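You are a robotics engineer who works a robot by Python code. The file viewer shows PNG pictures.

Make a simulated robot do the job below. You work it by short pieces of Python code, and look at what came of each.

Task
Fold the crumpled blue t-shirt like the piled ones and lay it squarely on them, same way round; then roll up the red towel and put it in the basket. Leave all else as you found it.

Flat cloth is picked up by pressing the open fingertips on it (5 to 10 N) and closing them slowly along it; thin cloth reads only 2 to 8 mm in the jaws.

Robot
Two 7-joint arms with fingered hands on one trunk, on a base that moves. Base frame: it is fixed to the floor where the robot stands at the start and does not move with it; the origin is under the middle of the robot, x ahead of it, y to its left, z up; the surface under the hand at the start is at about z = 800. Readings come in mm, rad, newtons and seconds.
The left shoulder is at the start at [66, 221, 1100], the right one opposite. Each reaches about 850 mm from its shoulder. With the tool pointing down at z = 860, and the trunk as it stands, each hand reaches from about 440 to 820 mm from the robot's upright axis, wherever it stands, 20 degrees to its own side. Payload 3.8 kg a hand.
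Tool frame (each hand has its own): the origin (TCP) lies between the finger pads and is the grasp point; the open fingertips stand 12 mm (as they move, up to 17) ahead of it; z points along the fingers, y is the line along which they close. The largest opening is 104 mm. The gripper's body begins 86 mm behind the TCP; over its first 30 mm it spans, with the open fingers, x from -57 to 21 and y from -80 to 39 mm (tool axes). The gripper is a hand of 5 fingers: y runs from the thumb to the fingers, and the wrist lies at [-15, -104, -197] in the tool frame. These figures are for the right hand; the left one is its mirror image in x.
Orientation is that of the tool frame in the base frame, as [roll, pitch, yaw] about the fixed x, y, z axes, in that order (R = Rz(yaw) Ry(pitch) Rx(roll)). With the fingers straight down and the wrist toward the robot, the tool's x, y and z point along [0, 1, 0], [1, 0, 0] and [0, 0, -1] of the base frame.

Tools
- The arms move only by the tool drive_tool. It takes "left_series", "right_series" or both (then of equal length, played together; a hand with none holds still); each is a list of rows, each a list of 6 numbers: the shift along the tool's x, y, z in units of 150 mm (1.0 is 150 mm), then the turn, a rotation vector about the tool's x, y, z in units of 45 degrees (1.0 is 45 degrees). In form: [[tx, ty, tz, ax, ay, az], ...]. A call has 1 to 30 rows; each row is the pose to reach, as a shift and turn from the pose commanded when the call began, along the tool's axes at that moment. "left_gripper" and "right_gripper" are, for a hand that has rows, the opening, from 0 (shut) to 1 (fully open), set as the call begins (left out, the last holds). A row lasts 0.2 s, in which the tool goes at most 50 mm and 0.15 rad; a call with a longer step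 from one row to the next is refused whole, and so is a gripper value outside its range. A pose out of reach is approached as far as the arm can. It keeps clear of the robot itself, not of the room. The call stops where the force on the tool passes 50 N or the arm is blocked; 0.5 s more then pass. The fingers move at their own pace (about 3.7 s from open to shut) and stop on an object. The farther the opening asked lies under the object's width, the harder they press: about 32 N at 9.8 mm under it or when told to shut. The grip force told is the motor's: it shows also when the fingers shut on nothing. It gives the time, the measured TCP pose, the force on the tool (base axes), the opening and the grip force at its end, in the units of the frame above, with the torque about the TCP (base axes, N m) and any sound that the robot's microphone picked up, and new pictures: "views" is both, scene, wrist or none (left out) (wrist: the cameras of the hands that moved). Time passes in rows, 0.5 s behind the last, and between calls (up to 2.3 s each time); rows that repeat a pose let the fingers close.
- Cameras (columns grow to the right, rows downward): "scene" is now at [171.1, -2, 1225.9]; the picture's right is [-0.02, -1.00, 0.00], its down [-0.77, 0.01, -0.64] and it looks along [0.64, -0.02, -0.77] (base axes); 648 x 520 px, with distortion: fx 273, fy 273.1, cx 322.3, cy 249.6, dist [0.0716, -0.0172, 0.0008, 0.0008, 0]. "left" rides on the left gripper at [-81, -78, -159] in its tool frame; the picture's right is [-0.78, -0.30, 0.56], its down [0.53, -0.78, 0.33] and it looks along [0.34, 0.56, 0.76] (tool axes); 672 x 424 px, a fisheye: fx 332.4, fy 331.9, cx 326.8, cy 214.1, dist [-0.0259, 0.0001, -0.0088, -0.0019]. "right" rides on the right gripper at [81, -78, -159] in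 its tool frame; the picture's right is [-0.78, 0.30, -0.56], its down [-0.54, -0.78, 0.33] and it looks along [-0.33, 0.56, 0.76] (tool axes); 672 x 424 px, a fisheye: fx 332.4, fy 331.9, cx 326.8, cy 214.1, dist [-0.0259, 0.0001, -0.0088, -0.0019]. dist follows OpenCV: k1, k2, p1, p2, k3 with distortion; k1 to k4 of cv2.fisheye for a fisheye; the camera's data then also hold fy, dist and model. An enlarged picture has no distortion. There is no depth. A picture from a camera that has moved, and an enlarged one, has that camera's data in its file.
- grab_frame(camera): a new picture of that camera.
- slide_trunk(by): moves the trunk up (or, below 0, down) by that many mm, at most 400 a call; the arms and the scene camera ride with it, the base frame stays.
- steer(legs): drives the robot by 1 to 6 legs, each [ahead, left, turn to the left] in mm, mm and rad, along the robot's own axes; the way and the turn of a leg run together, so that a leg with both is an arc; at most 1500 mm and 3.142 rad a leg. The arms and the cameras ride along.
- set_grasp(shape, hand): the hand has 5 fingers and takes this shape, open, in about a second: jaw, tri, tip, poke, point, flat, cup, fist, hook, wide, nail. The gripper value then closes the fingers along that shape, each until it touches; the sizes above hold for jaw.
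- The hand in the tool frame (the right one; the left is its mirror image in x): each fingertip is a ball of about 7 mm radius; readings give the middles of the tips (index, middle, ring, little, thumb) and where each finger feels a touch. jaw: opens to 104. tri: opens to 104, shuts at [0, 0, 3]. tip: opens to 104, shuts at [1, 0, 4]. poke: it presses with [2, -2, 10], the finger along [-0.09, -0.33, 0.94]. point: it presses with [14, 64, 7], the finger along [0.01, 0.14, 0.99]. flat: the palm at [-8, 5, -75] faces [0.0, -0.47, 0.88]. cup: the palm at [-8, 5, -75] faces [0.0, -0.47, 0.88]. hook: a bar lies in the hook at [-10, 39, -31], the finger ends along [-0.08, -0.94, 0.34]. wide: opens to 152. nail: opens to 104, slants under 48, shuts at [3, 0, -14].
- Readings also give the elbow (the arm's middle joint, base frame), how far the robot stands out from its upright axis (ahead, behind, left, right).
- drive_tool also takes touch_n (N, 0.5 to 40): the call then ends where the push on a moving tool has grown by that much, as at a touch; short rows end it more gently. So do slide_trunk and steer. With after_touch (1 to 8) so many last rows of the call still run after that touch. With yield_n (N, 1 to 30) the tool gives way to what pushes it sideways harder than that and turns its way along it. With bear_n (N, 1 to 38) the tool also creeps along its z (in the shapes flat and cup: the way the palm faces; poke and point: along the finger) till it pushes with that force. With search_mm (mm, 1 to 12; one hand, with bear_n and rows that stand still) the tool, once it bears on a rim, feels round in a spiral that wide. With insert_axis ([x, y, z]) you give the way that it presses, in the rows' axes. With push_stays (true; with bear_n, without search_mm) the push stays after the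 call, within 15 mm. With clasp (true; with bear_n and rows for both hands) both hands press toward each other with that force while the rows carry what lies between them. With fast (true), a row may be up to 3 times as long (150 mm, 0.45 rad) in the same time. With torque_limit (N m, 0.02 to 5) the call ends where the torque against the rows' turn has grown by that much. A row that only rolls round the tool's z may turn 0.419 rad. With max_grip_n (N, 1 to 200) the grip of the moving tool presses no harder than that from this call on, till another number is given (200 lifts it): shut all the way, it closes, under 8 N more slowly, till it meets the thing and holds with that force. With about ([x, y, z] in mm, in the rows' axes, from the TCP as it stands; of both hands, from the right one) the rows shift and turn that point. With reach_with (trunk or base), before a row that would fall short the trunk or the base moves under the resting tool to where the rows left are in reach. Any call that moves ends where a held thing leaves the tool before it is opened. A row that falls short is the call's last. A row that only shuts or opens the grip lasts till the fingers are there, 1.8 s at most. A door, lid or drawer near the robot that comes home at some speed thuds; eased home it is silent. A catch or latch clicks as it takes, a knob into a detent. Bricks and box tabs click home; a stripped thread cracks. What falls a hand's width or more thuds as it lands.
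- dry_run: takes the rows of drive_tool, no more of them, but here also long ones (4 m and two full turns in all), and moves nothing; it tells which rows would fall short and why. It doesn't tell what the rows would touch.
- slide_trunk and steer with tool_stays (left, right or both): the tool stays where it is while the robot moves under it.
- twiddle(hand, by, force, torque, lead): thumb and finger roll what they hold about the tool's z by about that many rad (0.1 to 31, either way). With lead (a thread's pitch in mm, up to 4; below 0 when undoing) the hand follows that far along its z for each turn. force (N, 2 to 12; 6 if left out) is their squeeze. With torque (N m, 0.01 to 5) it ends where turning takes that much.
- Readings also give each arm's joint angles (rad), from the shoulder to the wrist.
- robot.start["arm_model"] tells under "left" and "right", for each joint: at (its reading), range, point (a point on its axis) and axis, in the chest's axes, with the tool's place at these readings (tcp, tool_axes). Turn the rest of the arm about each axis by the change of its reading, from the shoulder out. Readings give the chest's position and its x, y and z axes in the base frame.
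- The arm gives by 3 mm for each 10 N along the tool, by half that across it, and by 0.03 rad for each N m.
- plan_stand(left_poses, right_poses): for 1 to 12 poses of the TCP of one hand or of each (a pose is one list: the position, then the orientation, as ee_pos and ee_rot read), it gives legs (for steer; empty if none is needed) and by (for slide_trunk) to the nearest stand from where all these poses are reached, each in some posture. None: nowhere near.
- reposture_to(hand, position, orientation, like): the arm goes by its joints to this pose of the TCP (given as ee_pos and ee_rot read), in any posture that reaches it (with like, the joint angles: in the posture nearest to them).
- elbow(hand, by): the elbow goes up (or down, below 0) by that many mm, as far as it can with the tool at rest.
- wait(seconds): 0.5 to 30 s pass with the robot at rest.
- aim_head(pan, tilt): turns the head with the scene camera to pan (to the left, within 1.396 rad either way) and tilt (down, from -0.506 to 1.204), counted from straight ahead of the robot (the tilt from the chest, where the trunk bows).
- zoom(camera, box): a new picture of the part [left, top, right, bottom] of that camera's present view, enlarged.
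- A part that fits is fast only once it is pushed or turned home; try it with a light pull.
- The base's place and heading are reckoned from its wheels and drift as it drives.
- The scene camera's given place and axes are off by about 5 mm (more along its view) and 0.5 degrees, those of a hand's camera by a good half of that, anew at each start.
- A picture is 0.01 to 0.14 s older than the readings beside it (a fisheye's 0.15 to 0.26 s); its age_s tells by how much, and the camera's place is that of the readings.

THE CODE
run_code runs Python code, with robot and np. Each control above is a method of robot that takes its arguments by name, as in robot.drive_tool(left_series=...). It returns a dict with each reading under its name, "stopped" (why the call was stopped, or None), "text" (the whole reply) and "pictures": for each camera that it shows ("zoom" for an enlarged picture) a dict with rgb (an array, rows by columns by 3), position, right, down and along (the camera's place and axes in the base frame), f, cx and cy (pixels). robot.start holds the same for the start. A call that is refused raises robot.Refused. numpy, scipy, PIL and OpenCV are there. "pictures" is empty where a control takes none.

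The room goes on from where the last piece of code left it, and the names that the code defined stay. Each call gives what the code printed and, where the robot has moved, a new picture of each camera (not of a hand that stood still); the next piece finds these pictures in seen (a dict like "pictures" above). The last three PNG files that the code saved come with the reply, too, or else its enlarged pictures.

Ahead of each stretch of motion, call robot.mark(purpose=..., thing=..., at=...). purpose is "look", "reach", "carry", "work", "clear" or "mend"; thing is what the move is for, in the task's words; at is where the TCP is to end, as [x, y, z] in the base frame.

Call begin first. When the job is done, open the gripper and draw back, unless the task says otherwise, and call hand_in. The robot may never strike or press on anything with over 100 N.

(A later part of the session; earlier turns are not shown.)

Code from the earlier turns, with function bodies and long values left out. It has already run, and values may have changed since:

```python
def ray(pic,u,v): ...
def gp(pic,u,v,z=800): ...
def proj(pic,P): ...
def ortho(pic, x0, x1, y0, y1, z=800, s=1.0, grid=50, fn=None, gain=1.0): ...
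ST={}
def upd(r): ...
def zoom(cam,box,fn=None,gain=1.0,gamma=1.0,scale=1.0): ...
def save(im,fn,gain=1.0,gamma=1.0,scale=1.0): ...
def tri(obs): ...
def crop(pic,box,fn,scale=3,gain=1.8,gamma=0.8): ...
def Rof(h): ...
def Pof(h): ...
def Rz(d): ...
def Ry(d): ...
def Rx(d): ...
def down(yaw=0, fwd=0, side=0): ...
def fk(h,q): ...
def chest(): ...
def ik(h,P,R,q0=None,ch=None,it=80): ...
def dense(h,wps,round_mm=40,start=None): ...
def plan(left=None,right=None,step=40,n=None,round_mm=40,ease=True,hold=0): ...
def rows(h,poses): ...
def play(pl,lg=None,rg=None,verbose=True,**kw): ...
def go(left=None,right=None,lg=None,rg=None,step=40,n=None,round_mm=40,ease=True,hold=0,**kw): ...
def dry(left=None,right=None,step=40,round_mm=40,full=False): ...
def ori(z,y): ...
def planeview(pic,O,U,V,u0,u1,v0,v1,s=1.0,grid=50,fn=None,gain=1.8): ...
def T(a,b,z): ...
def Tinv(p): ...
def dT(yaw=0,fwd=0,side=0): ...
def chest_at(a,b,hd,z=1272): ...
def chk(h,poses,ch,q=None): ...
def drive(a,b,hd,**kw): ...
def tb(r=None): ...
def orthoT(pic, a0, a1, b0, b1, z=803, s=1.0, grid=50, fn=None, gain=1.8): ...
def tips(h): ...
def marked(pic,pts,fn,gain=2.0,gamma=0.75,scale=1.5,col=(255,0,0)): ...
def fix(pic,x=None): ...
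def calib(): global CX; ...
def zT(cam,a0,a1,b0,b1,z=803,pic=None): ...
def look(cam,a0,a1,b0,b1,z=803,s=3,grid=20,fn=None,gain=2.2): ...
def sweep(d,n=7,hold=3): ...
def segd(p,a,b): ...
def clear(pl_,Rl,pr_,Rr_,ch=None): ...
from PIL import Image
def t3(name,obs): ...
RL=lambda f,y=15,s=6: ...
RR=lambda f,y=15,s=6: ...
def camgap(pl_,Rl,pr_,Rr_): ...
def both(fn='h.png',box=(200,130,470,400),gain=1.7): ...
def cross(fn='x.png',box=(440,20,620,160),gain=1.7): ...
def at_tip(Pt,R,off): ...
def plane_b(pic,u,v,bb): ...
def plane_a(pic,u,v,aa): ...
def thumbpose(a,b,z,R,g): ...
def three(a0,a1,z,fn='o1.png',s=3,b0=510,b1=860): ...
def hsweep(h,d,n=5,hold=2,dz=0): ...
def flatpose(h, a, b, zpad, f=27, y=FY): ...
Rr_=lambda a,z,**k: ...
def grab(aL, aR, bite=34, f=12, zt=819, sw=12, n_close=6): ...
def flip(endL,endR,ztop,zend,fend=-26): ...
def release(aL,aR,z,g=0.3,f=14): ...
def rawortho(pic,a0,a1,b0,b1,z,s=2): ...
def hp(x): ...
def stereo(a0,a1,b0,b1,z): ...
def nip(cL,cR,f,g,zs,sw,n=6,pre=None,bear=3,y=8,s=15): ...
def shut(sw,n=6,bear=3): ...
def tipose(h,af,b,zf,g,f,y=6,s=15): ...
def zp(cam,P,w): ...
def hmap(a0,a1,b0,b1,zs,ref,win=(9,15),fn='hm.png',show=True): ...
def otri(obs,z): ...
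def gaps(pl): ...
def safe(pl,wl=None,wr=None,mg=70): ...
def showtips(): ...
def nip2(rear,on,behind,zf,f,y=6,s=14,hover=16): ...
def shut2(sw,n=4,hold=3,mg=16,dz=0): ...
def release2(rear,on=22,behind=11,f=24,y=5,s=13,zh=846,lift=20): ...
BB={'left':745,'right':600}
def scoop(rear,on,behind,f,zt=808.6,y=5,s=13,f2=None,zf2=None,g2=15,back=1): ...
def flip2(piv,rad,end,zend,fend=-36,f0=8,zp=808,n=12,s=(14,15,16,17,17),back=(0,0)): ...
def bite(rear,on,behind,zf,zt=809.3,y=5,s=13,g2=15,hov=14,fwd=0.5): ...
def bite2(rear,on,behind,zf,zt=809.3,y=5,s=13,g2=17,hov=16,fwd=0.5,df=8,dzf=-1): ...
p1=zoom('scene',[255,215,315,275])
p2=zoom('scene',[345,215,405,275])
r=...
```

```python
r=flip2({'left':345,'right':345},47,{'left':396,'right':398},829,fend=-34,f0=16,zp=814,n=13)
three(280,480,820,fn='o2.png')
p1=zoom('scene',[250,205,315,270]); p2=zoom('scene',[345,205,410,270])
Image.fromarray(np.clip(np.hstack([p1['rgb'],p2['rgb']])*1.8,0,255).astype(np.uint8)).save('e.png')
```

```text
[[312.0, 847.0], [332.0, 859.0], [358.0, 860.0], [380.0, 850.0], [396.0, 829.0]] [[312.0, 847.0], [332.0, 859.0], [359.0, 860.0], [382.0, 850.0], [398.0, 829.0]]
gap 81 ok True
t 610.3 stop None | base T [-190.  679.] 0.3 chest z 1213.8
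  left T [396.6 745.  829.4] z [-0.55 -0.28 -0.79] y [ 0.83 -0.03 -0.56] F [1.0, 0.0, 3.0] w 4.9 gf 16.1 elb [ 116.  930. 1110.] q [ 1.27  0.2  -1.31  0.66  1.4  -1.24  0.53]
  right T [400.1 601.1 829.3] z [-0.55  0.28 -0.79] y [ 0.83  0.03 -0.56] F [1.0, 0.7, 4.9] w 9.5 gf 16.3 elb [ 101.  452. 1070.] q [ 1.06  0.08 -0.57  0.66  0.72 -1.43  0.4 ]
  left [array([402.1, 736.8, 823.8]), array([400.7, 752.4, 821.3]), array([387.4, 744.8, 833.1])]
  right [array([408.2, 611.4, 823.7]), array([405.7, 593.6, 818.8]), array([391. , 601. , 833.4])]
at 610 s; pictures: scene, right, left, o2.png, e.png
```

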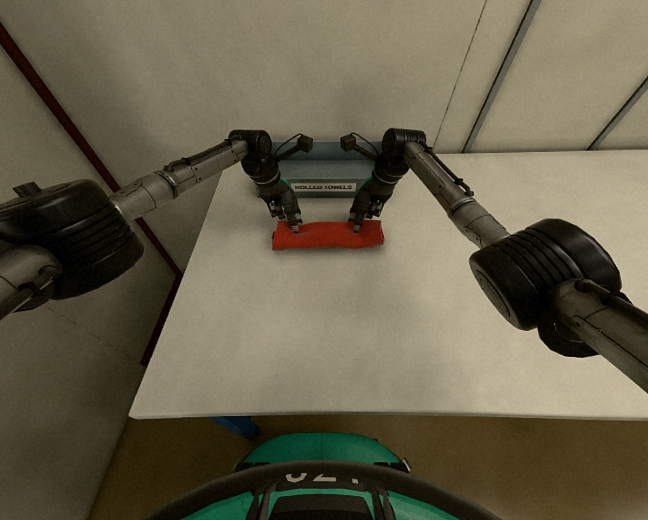

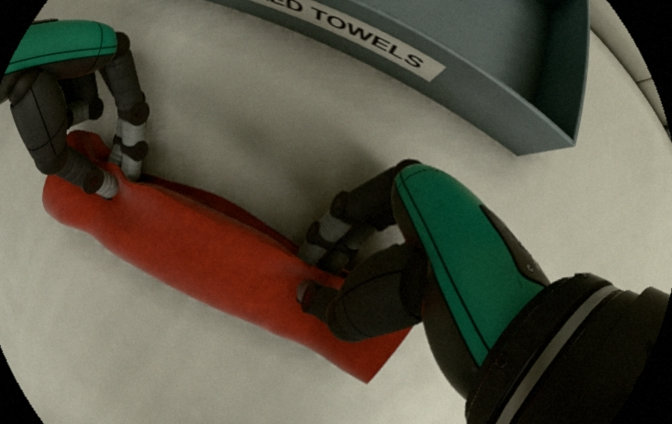

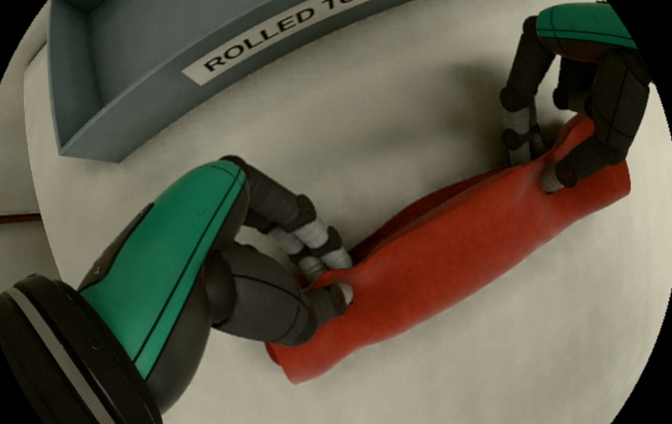

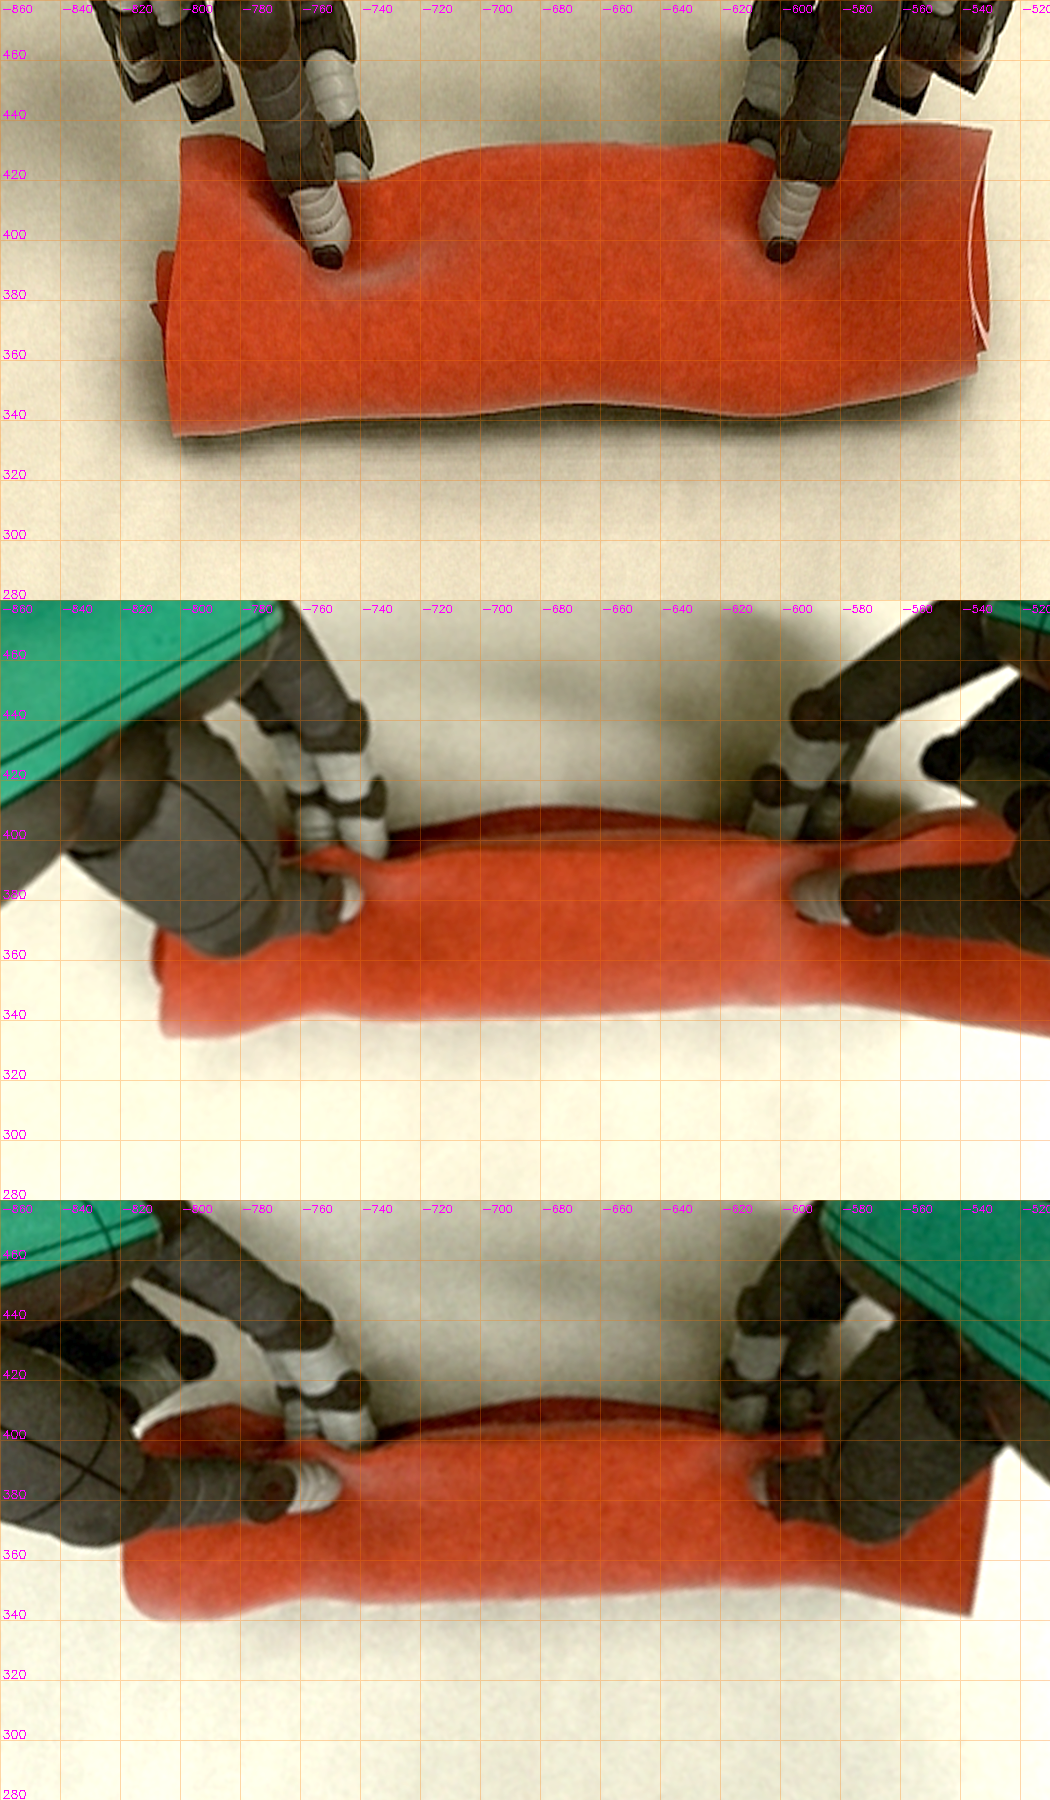

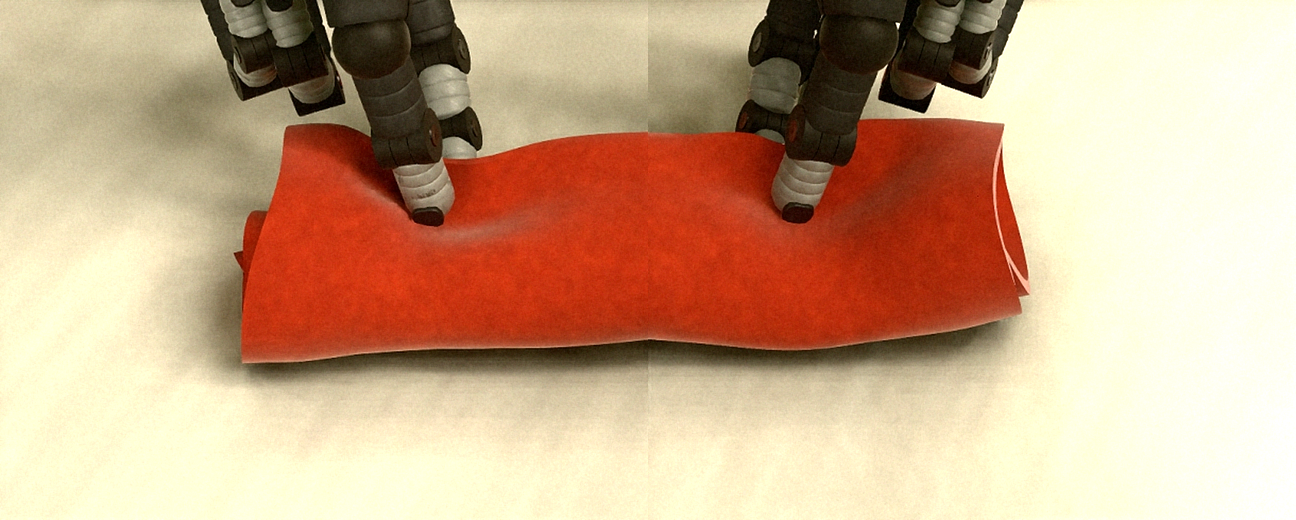

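```python
r=release2({'left':341,'right':347},on=42,behind=12,f=21,zh=866,lift=31)
three(290,490,820,fn='o2.png')
cross('x.png')
```

```text
gap 81 ok True
t 614.5 stop None | base T [-190.  679.] 0.3 chest z 1213.2
  left T [356.2 744.7 860.4] z [ 0.34 -0.25 -0.91] y [ 0.93 -0.07  0.36] F [0.0, 0.5, 0.2] w 39.9 gf 0.0 elb [  20. 1086. 1068.] q [ 0.95  0.78 -1.38  1.86  0.02 -0.82  1.52]
  right T [361.3 599.4 859.5] z [ 0.32  0.25 -0.91] y [0.93 0.08 0.35] F [0.5, 0.1, -0.5] w 39.5 gf 0.1 elb [-66. 339. 958.] q [ 0.33  0.47 -0.58  1.85  0.12 -0.82  0.74]
  left [array([380.7, 733.7, 867.4]), array([384.1, 750.4, 865.4]), array([331.6, 745.9, 847.7])]
  right [array([386.9, 610.7, 867.3]), array([389.6, 594. , 863. ]), array([336. , 597.4, 846.7])]
at 615 s; pictures: scene, right, left, o2.png, x.png
```

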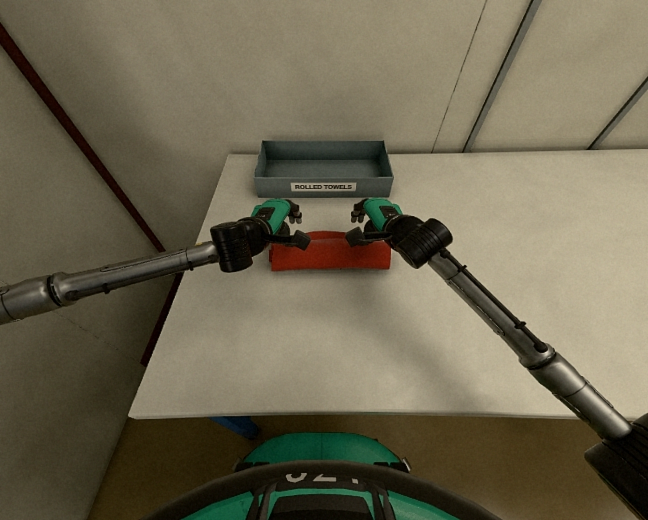

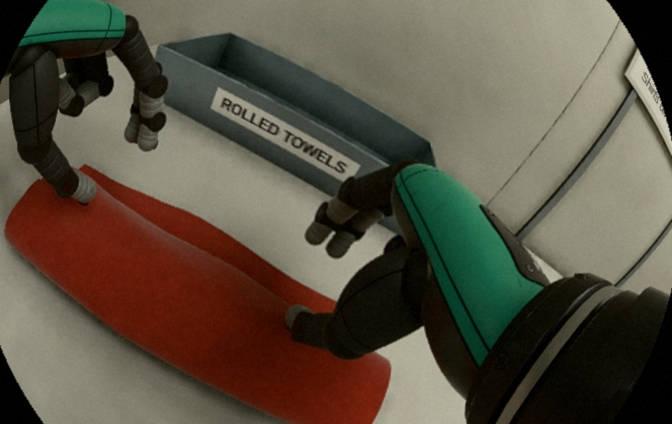

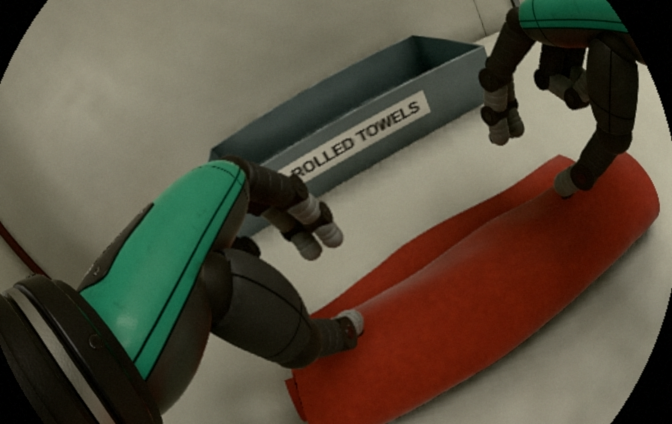

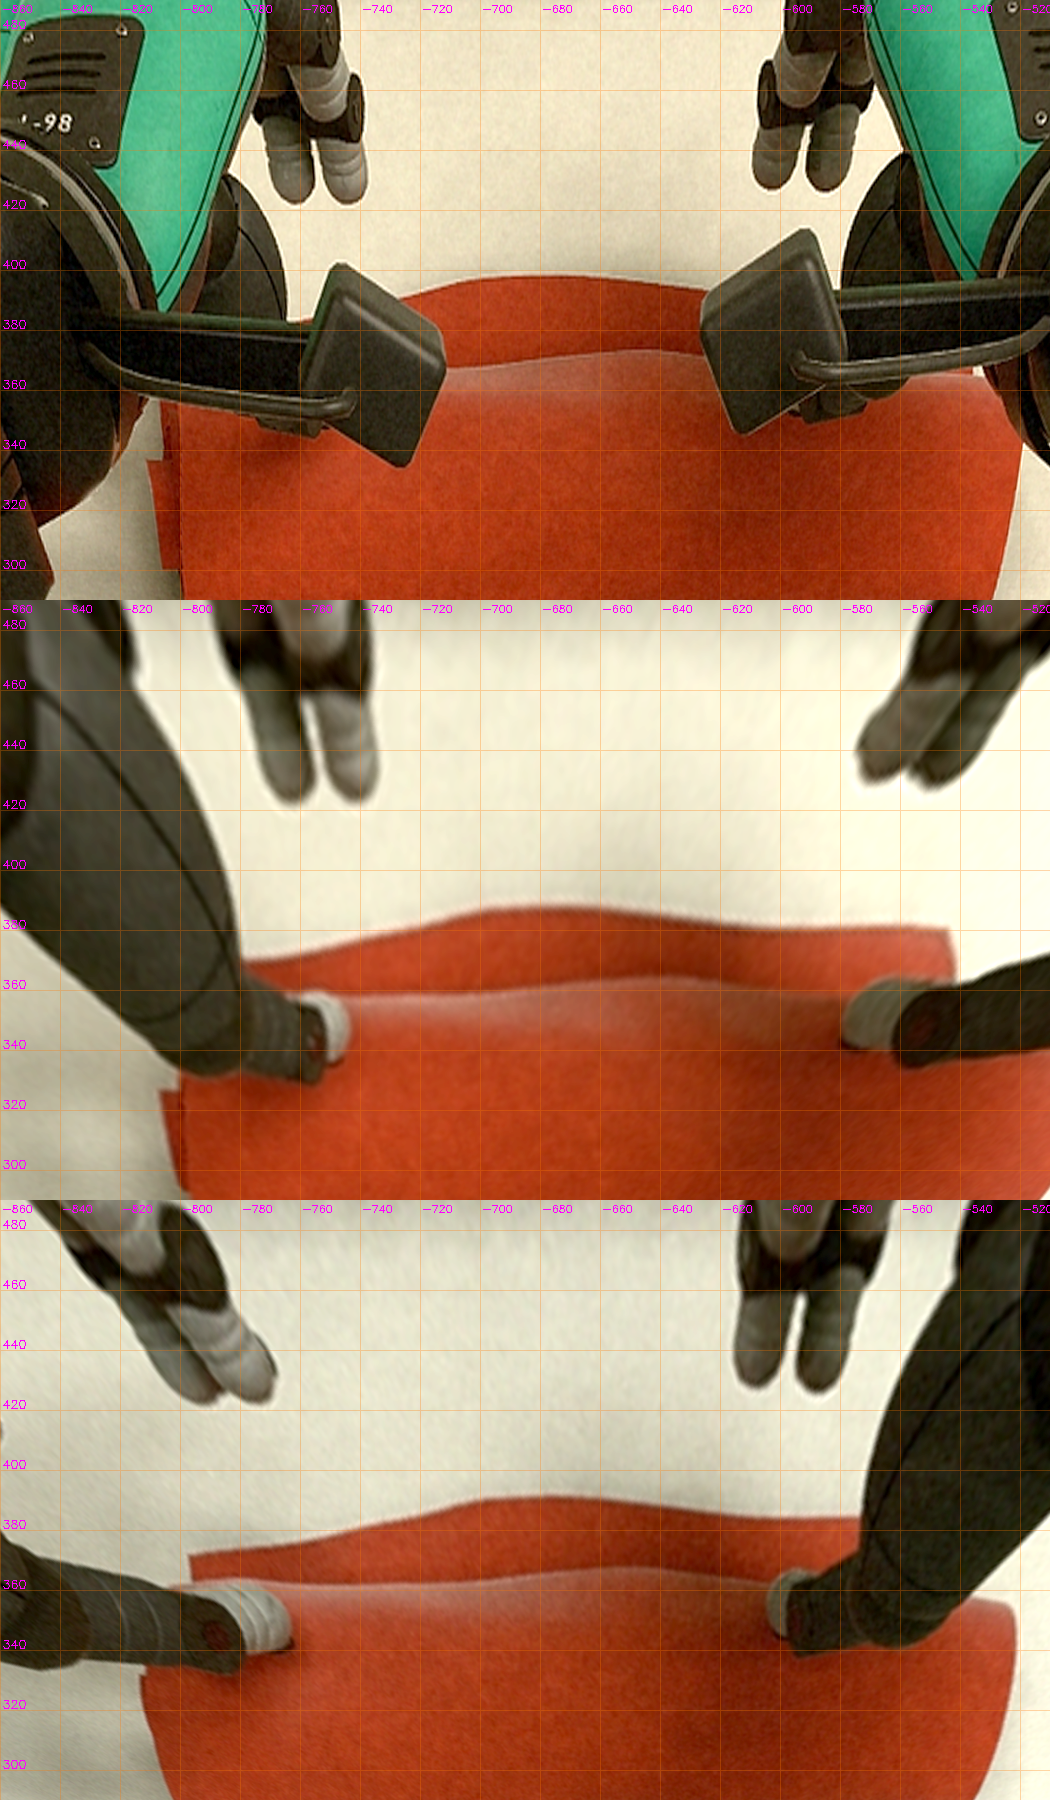

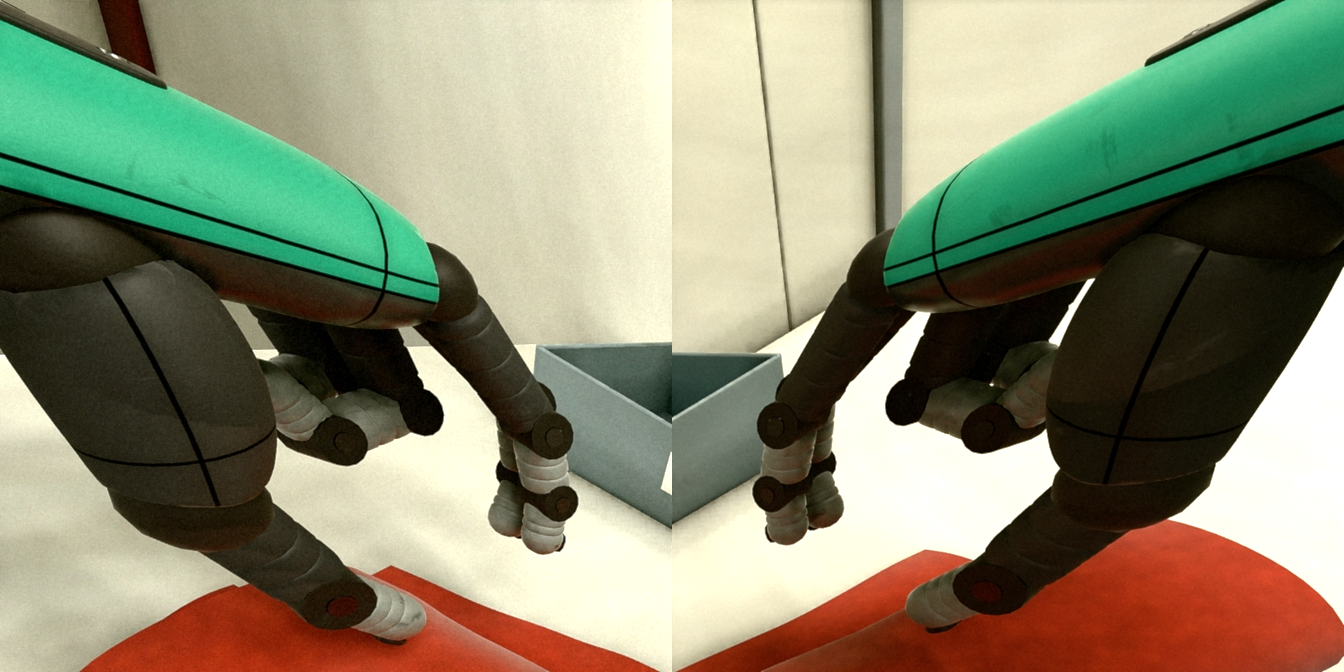

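```python
three(240,440,820,fn='o2.png')
p1=zoom('scene',[255,222,315,282]); p2=zoom('scene',[345,222,405,282])
Image.fromarray(np.clip(np.hstack([p1['rgb'],p2['rgb']])*1.8,0,255).astype(np.uint8)).save('e.png')
```

```text
at 615 s; pictures: o2.png, e.png
```

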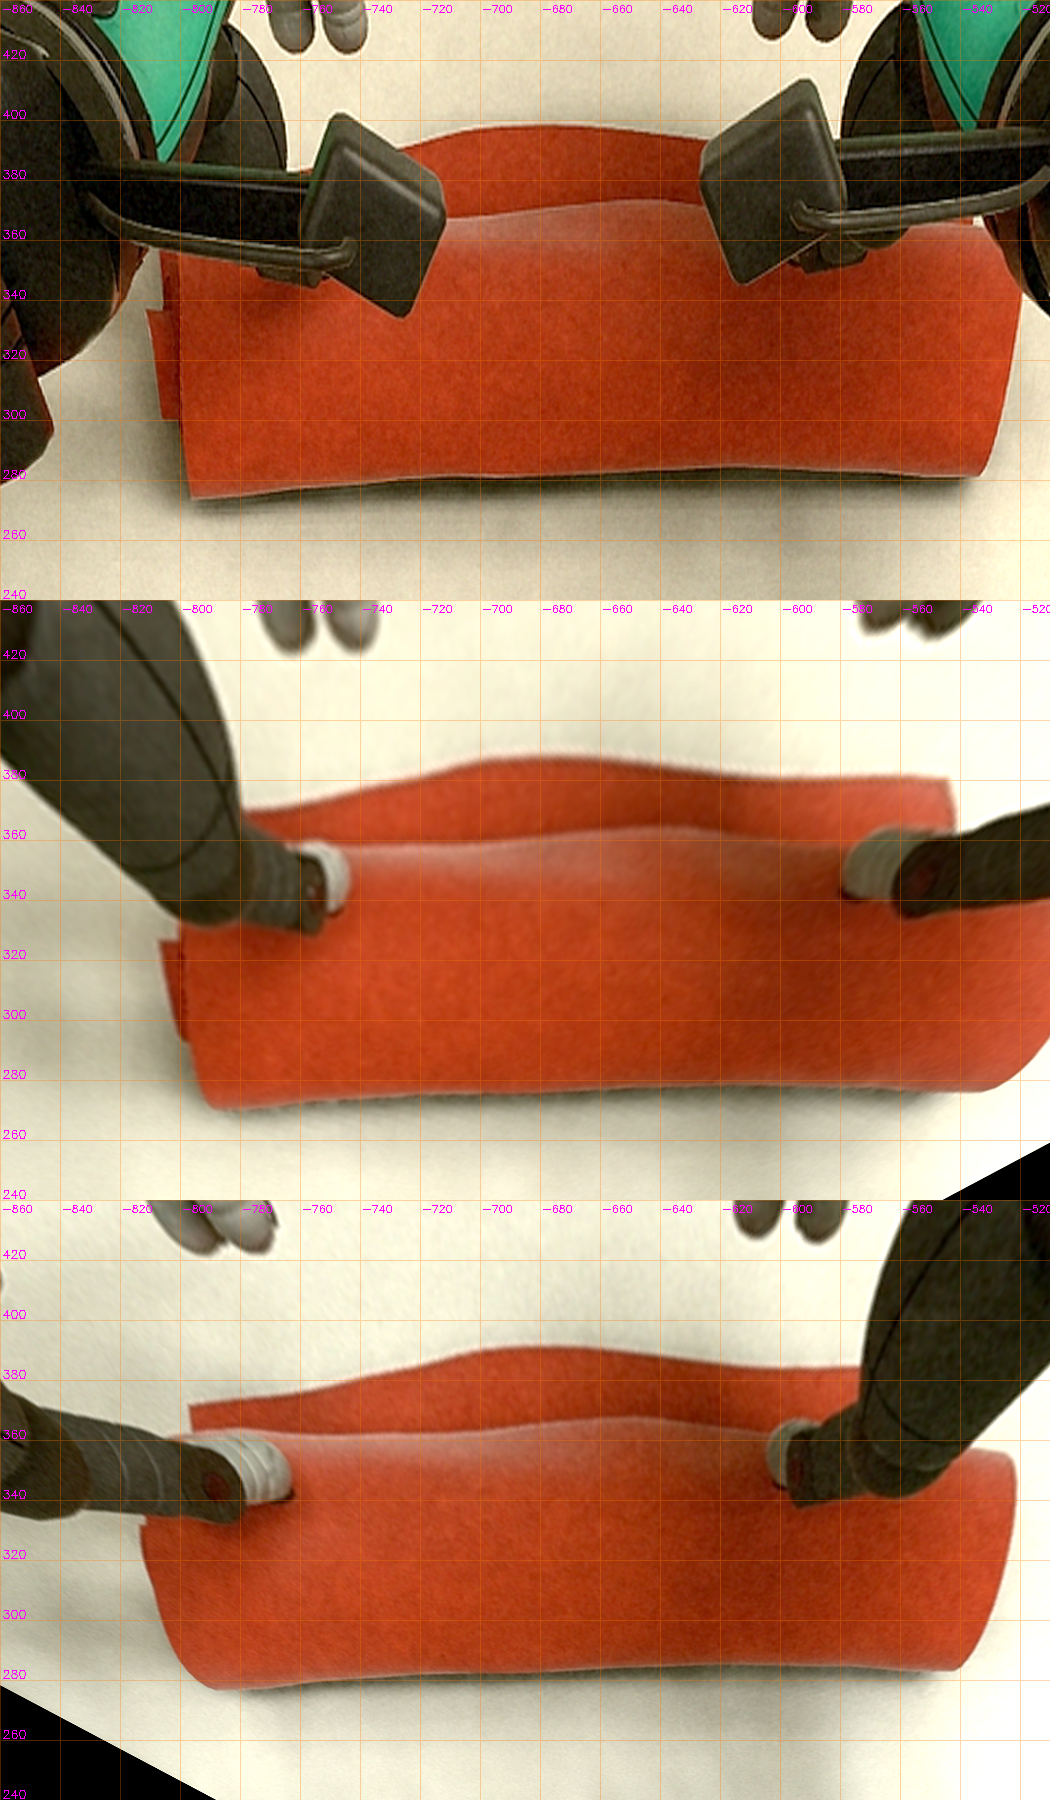

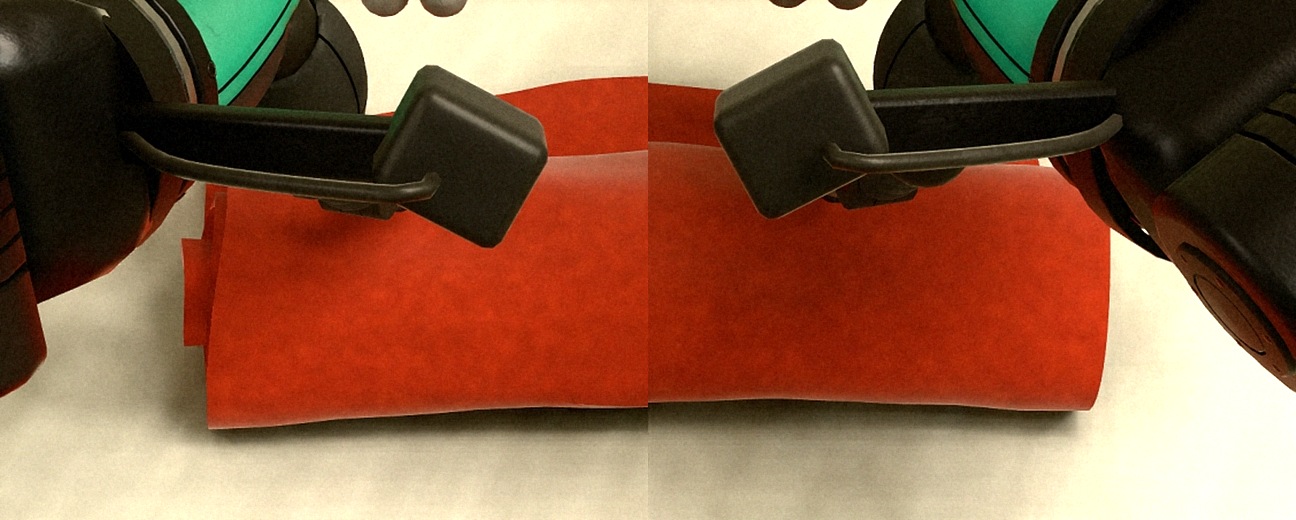

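```python
print(chest()); print({k:v for k,v in ST.items() if 'stand' in k})
am=robot.start['arm_model']['right']; print(am)
def pose6(P,R): 
    from scipy.spatial.transform import Rotation as Ro
    return list(map(float,P))+list(map(float,Ro.from_matrix(R).as_euler('xyz')))
for f in (10,20,30,40):
  for a in (620,):
    r=robot.plan_stand(left_poses=[pose6(T(a,762,822),RL(f,5,15))],right_poses=[pose6(T(a,602,822),RR(f,5,15))])
    print(f,a,r['text'][:400])
```

```text
(array([  48.2,  267.3, 1213.2]), array([[ 9.952e-01, -5.770e-02,  7.910e-02],
       [ 5.750e-02,  9.983e-01,  4.600e-03],
       [-7.920e-02, -1.000e-04,  9.969e-01]]))
{'stands out': [600.0, 330.0, 480.0, 420.0]}
{'at': [0.92101, 0.2693, -0.2255, 1.98933, 0.31259, -1.98741, 0.33755], 'range': [[-1.15192, 2.96706], [-0.40143, 2.56563], [-2.56563, 2.56563], [0.03491, 2.51327], [-2.86234, 2.86234], [-2.00713, 2.00713], [-3.00197, 3.00197]], 'point': [[39.6, -152.1, 0.2], [39.6, -221.1, 0.2], [106.9, -244.4, -50.9], [282.7, -292.5, -148.1], [339.4, -265.1, -59.2], [399.6, -197.0, 144.5], [440.6, -196.7, 107.9]], 'axis': [[0.0, -1.0, 0.0], [-0.6048, 0.0, -0.7964], [0.7677, -0.2661, -0.583], [-0.0713, -0.9396, 0.3348], [0.2699, 0.305, 0.9133], [0.2275, -0.9419, 0.2473], [0.7464, 0.0055, -0.6655]], 'slides': [False, False, False, False, False, False, False], 'tcp': [540.5, -181.0, -28.5], 'tool_axes': [[-0.0075, 1.0, -0.0002], [0.9807, 0.0074, 0.1956], [0.1956, 0.0013, -0.9807]]}
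10 620 legs: [[75.0, -75.0, 0.0]]
by: -100.0
20 620 legs: [[75.0, -75.0, 0.0]]
by: -100.0
30 620 legs: []
by: -200.0
40 620 legs: []
by: -200.0
at 615 s; pictures: scene
```

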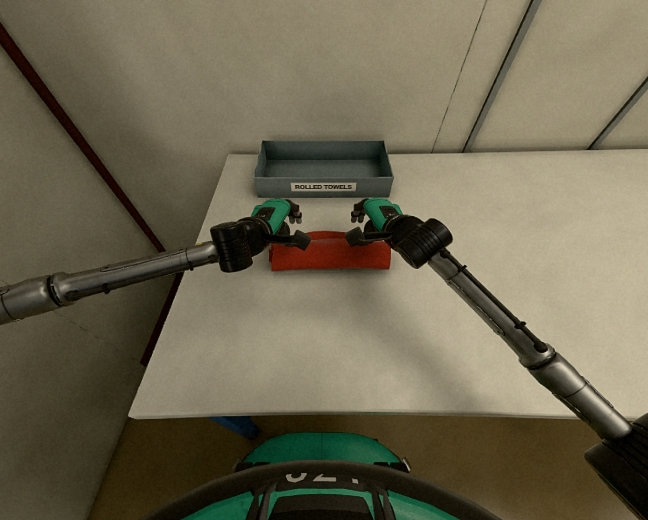

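```python
print(robot.start.get('chest position'),robot.start.get('chest axes'))
for hs,s,y in ((72,15,5),(80,22,5),(72,15,-10)):
  for f in (10,17,24,30):
    out=[]
    for a in (590,610,630,650):
        r=robot.plan_stand(left_poses=[pose6(T(a,682+hs,822),RL(f,y,s))],right_poses=[pose6(T(a,682-hs,822),RR(f,y,s))])
        out.append((a,r.get('legs'),r.get('by')))
    print(hs,s,y,f,out)
```

```text
[26.8, 0.0, 1107.9] [[0.9808, 0.0, -0.195], [0.0, 1.0, 0.0], [0.195, 0.0, 0.9808]]
72 15 5 10 [(590, [[75.0, -75.0, 0.0]], -100.0), (610, [[75.0, -75.0, 0.0]], -100.0), (630, [[75.0, -75.0, 0.0]], -100.0), (650, None, None)]
72 15 5 17 [(590, [[75.0, -75.0, 0.0]], -100.0), (610, [[75.0, -75.0, 0.0]], -100.0), (630, [[75.0, -75.0, 0.0]], -100.0), (650, [[75.0, -75.0, 0.0]], -100.0)]
72 15 5 24 [(590, [], -200.0), (610, [[75.0, -75.0, 0.0]], -100.0), (630, [[75.0, -75.0, 0.0]], -100.0), (650, [[75.0, -75.0, 0.0]], -100.0)]
72 15 5 30 [(590, [], -200.0), (610, [], -200.0), (630, [], -200.0), (650, [], -200.0)]
80 22 5 10 [(590, [[75.0, -75.0, 0.0]], -100.0), (610, [[75.0, -75.0, 0.0]], -100.0), (630, [[75.0, -75.0, 0.0]], -100.0), (650, None, None)]
80 22 5 17 [(590, [[75.0, -75.0, 0.0]], -100.0), (610, [[75.0, -75.0, 0.0]], -100.0), (630, [[75.0, -75.0, 0.0]], -100.0), (650, [[75.0, -75.0, 0.0]], -100.0)]
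80 22 5 24 [(590, [], -200.0), (610, [], -200.0), (630, [], -200.0), (650, [[75.0, -75.0, 0.0]], -100.0)]
80 22 5 30 [(590, [], -200.0), (610, [], -200.0), (630, [], -200.0), (650, [], -200.0)]
72 15 -10 10 [(590, [[75.0, -75.0, 0.0]], -100.0), (610, [[75.0, -75.0, 0.0]], -100.0), (630, [[75.0, -75.0, 0.0]], -100.0), (650, None, None)]
72 15 -10 17 [(590, [[75.0, -75.0, 0.0]], -100.0), (610, [[75.0, -75.0, 0.0]], -100.0), (630, [[75.0, -75.0, 0.0]], -100.0), (650, [[75.0, -75.0, 0.0]], -100.0)]
72 15 -10 24 [(590, [], -200.0), (610, [], -200.0), (630, [[75.0, -75.0, 0.0]], -100.0), (650, [[75.0, -75.0, 0.0]], -100.0)]
72 15 -10 30 [(590, [], -200.0), (610, [], -200.0), (630, [], -200.0), (650, [], -200.0)]
at 615 s; pictures: scene
```

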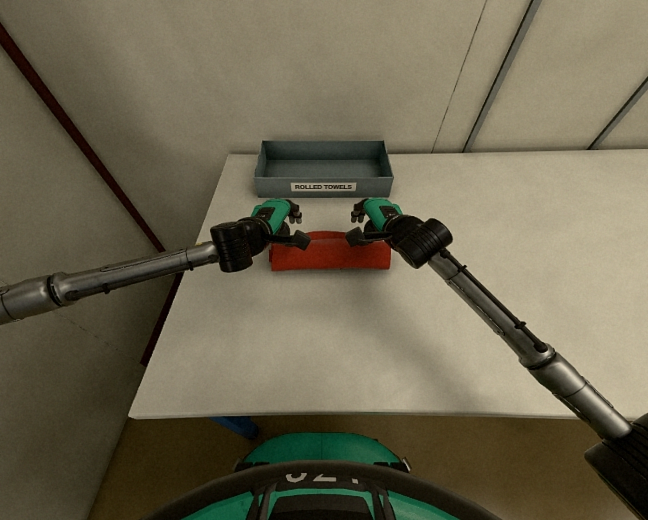

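```python
def bite3(rear,on,behind,zf,zt=809.3,y=5,s=13,g2=19,hov=18,fwd=0.5,df=8,dzf=-1,pre=None):
    dz=zf-zt+2.6; f=np.degrees(np.arctan2(dz/np.cos(np.radians(s)),on+behind)); g=(on+behind)/np.cos(np.radians(f))-15.8
    W={h:([tipose(h,rear[h]+on+pre,BB[h],zf+hov+21,g,f,y,s)] if pre is not None else [])+[tipose(h,rear[h]+on-4,BB[h],zf+hov+6,g,f,y,s),tipose(h,rear[h]+on,BB[h],zf,g,f,y,s)] for h in('left','right')}
    pl=plan(W['left'],W['right'],13,round_mm=7)
    n=int(round((g-g2)/5.4))+1; us=[min(1,(i+1)*5.4/(g-g2)) for i in range(n)]
    p2={h:[tipose(h,rear[h]+on+fwd*u,BB[h],zf+dzf*u,g+(g2-g)*u,f+df*u,y,s) for u in us] for h in('left','right')}
    print('g',round(g,1),'f',round(f,1))
    if not safe(pl,W['left']+p2['left'][-1:],W['right']+p2['right'][-1:]): return None
    robot.mark(purpose='mend',thing='red towel',at=W['right'][-1][0].tolist())
    r=play(pl,lg=g/104,rg=g/104,verbose=False); tb(r); showtips()
    r=play(p2,lg=g2/104,rg=g2/104,verbose=False); tb(r); showtips(); return r
r=bite3({'left':282,'right':291},45,11,824,pre=12)
if r is not None and not r['stopped']:
    r=shut2(3,n=3,hold=1,mg=16)
cross('x.png'); three(240,440,820,fn='o2.png')
```

```text
g 42.9 f 17.6
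gap 81 ok True
t 616.8 stop None | base T [-190.  679.] 0.3 chest z 1213.7
  left T [296.5 745.1 822.5] z [ 0.27 -0.25 -0.93] y [ 0.95 -0.09  0.3 ] F [-0.8, 0.2, 2.9] w 43.3 gf 0.0 elb [  -4. 1098. 1059.] q [ 0.86  0.84 -1.43  1.96 -0.05 -0.85  1.58]
  right T [305.3 599.9 821.9] z [ 0.28  0.25 -0.93] y [0.95 0.08 0.31] F [-0.9, -0.4, 2.2] w 42.9 gf 0.0 elb [-108.  329.  952.] q [ 0.17  0.52 -0.59  1.94  0.03 -0.81  0.8 ]
  left [array([323.6, 733.4, 828.8]), array([325.4, 750.2, 826.3]), array([269.8, 746.8, 811.1])]
  right [array([332.7, 611.8, 828.5]), array([334.8, 593.3, 826.3]), array([278.5, 598.9, 810.1])]
t 618.3 stop None | base T [-190.  679.] 0.3 chest z 1213.8
  left T [308.5 745.3 822.2] z [ 0.4  -0.26 -0.88] y [ 0.9  -0.08  0.43] F [-1.3, -0.2, 5.0] w 17.5 gf 5.6 elb [ -12. 1094. 1047.] q [ 0.79  0.82 -1.42  1.92 -0.32 -0.82  1.72]
  right T [318.1 600.2 822.1] z [ 0.4   0.26 -0.88] y [0.9  0.08 0.44] F [-1.4, 0.3, 4.7] w 19.8 gf 9.1 elb [-121.  338.  945.] q [ 0.12  0.48 -0.56  1.9  -0.12 -0.64  0.84]
  left [array([321.8, 735.6, 828.4]), array([325.4, 751.7, 824.5]), array([299.5, 745.1, 817.3])]
  right [array([331.7, 610.4, 827.5]), array([335.7, 594.3, 824.1]), array([310.1, 601.8, 818.3])]
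t 620.0 stop None | base T [-190.  679.] 0.3 chest z 1213.8
  left T [311.4 744.7 823.1] z [ 0.4  -0.26 -0.88] y [ 0.9  -0.08  0.44] F [-1.6, 0.2, 5.8] w 12.2 gf 16.1 elb [ -10. 1093. 1047.] q [ 0.79  0.82 -1.41  1.91 -0.32 -0.82  1.71]
  right T [320.8 600.  823.1] z [ 0.4   0.26 -0.88] y [0.9  0.08 0.43] F [-1.6, 0.4, 5.1] w 14.8 gf 15.6 elb [-119.  338.  946.] q [ 0.13  0.48 -0.56  1.89 -0.12 -0.64  0.83]
  left [array([322.2, 733.7, 826.7]), array([327.2, 751.3, 823.6]), array([302.5, 743.2, 816.6])]
  right [array([333.8, 611.4, 827.3]), array([337.4, 593.6, 823.7]), array([312.6, 601.3, 818.1])]
[[-9.3, 12.1, 4.1], [9.2, 13.8, 4.2], [25.1, -4.1, -66.2], [37.7, -5.4, -70.0], [-1.8, -10.7, 2.5]] [[9.4, 14.5, 4.5], [-9.1, 14.7, 4.5], [-25.1, -3.8, -65.3], [-37.6, -4.6, -70.1], [1.8, -9.4, 1.5]]
at 620 s; pictures: scene, right, left, x.png, o2.png
```

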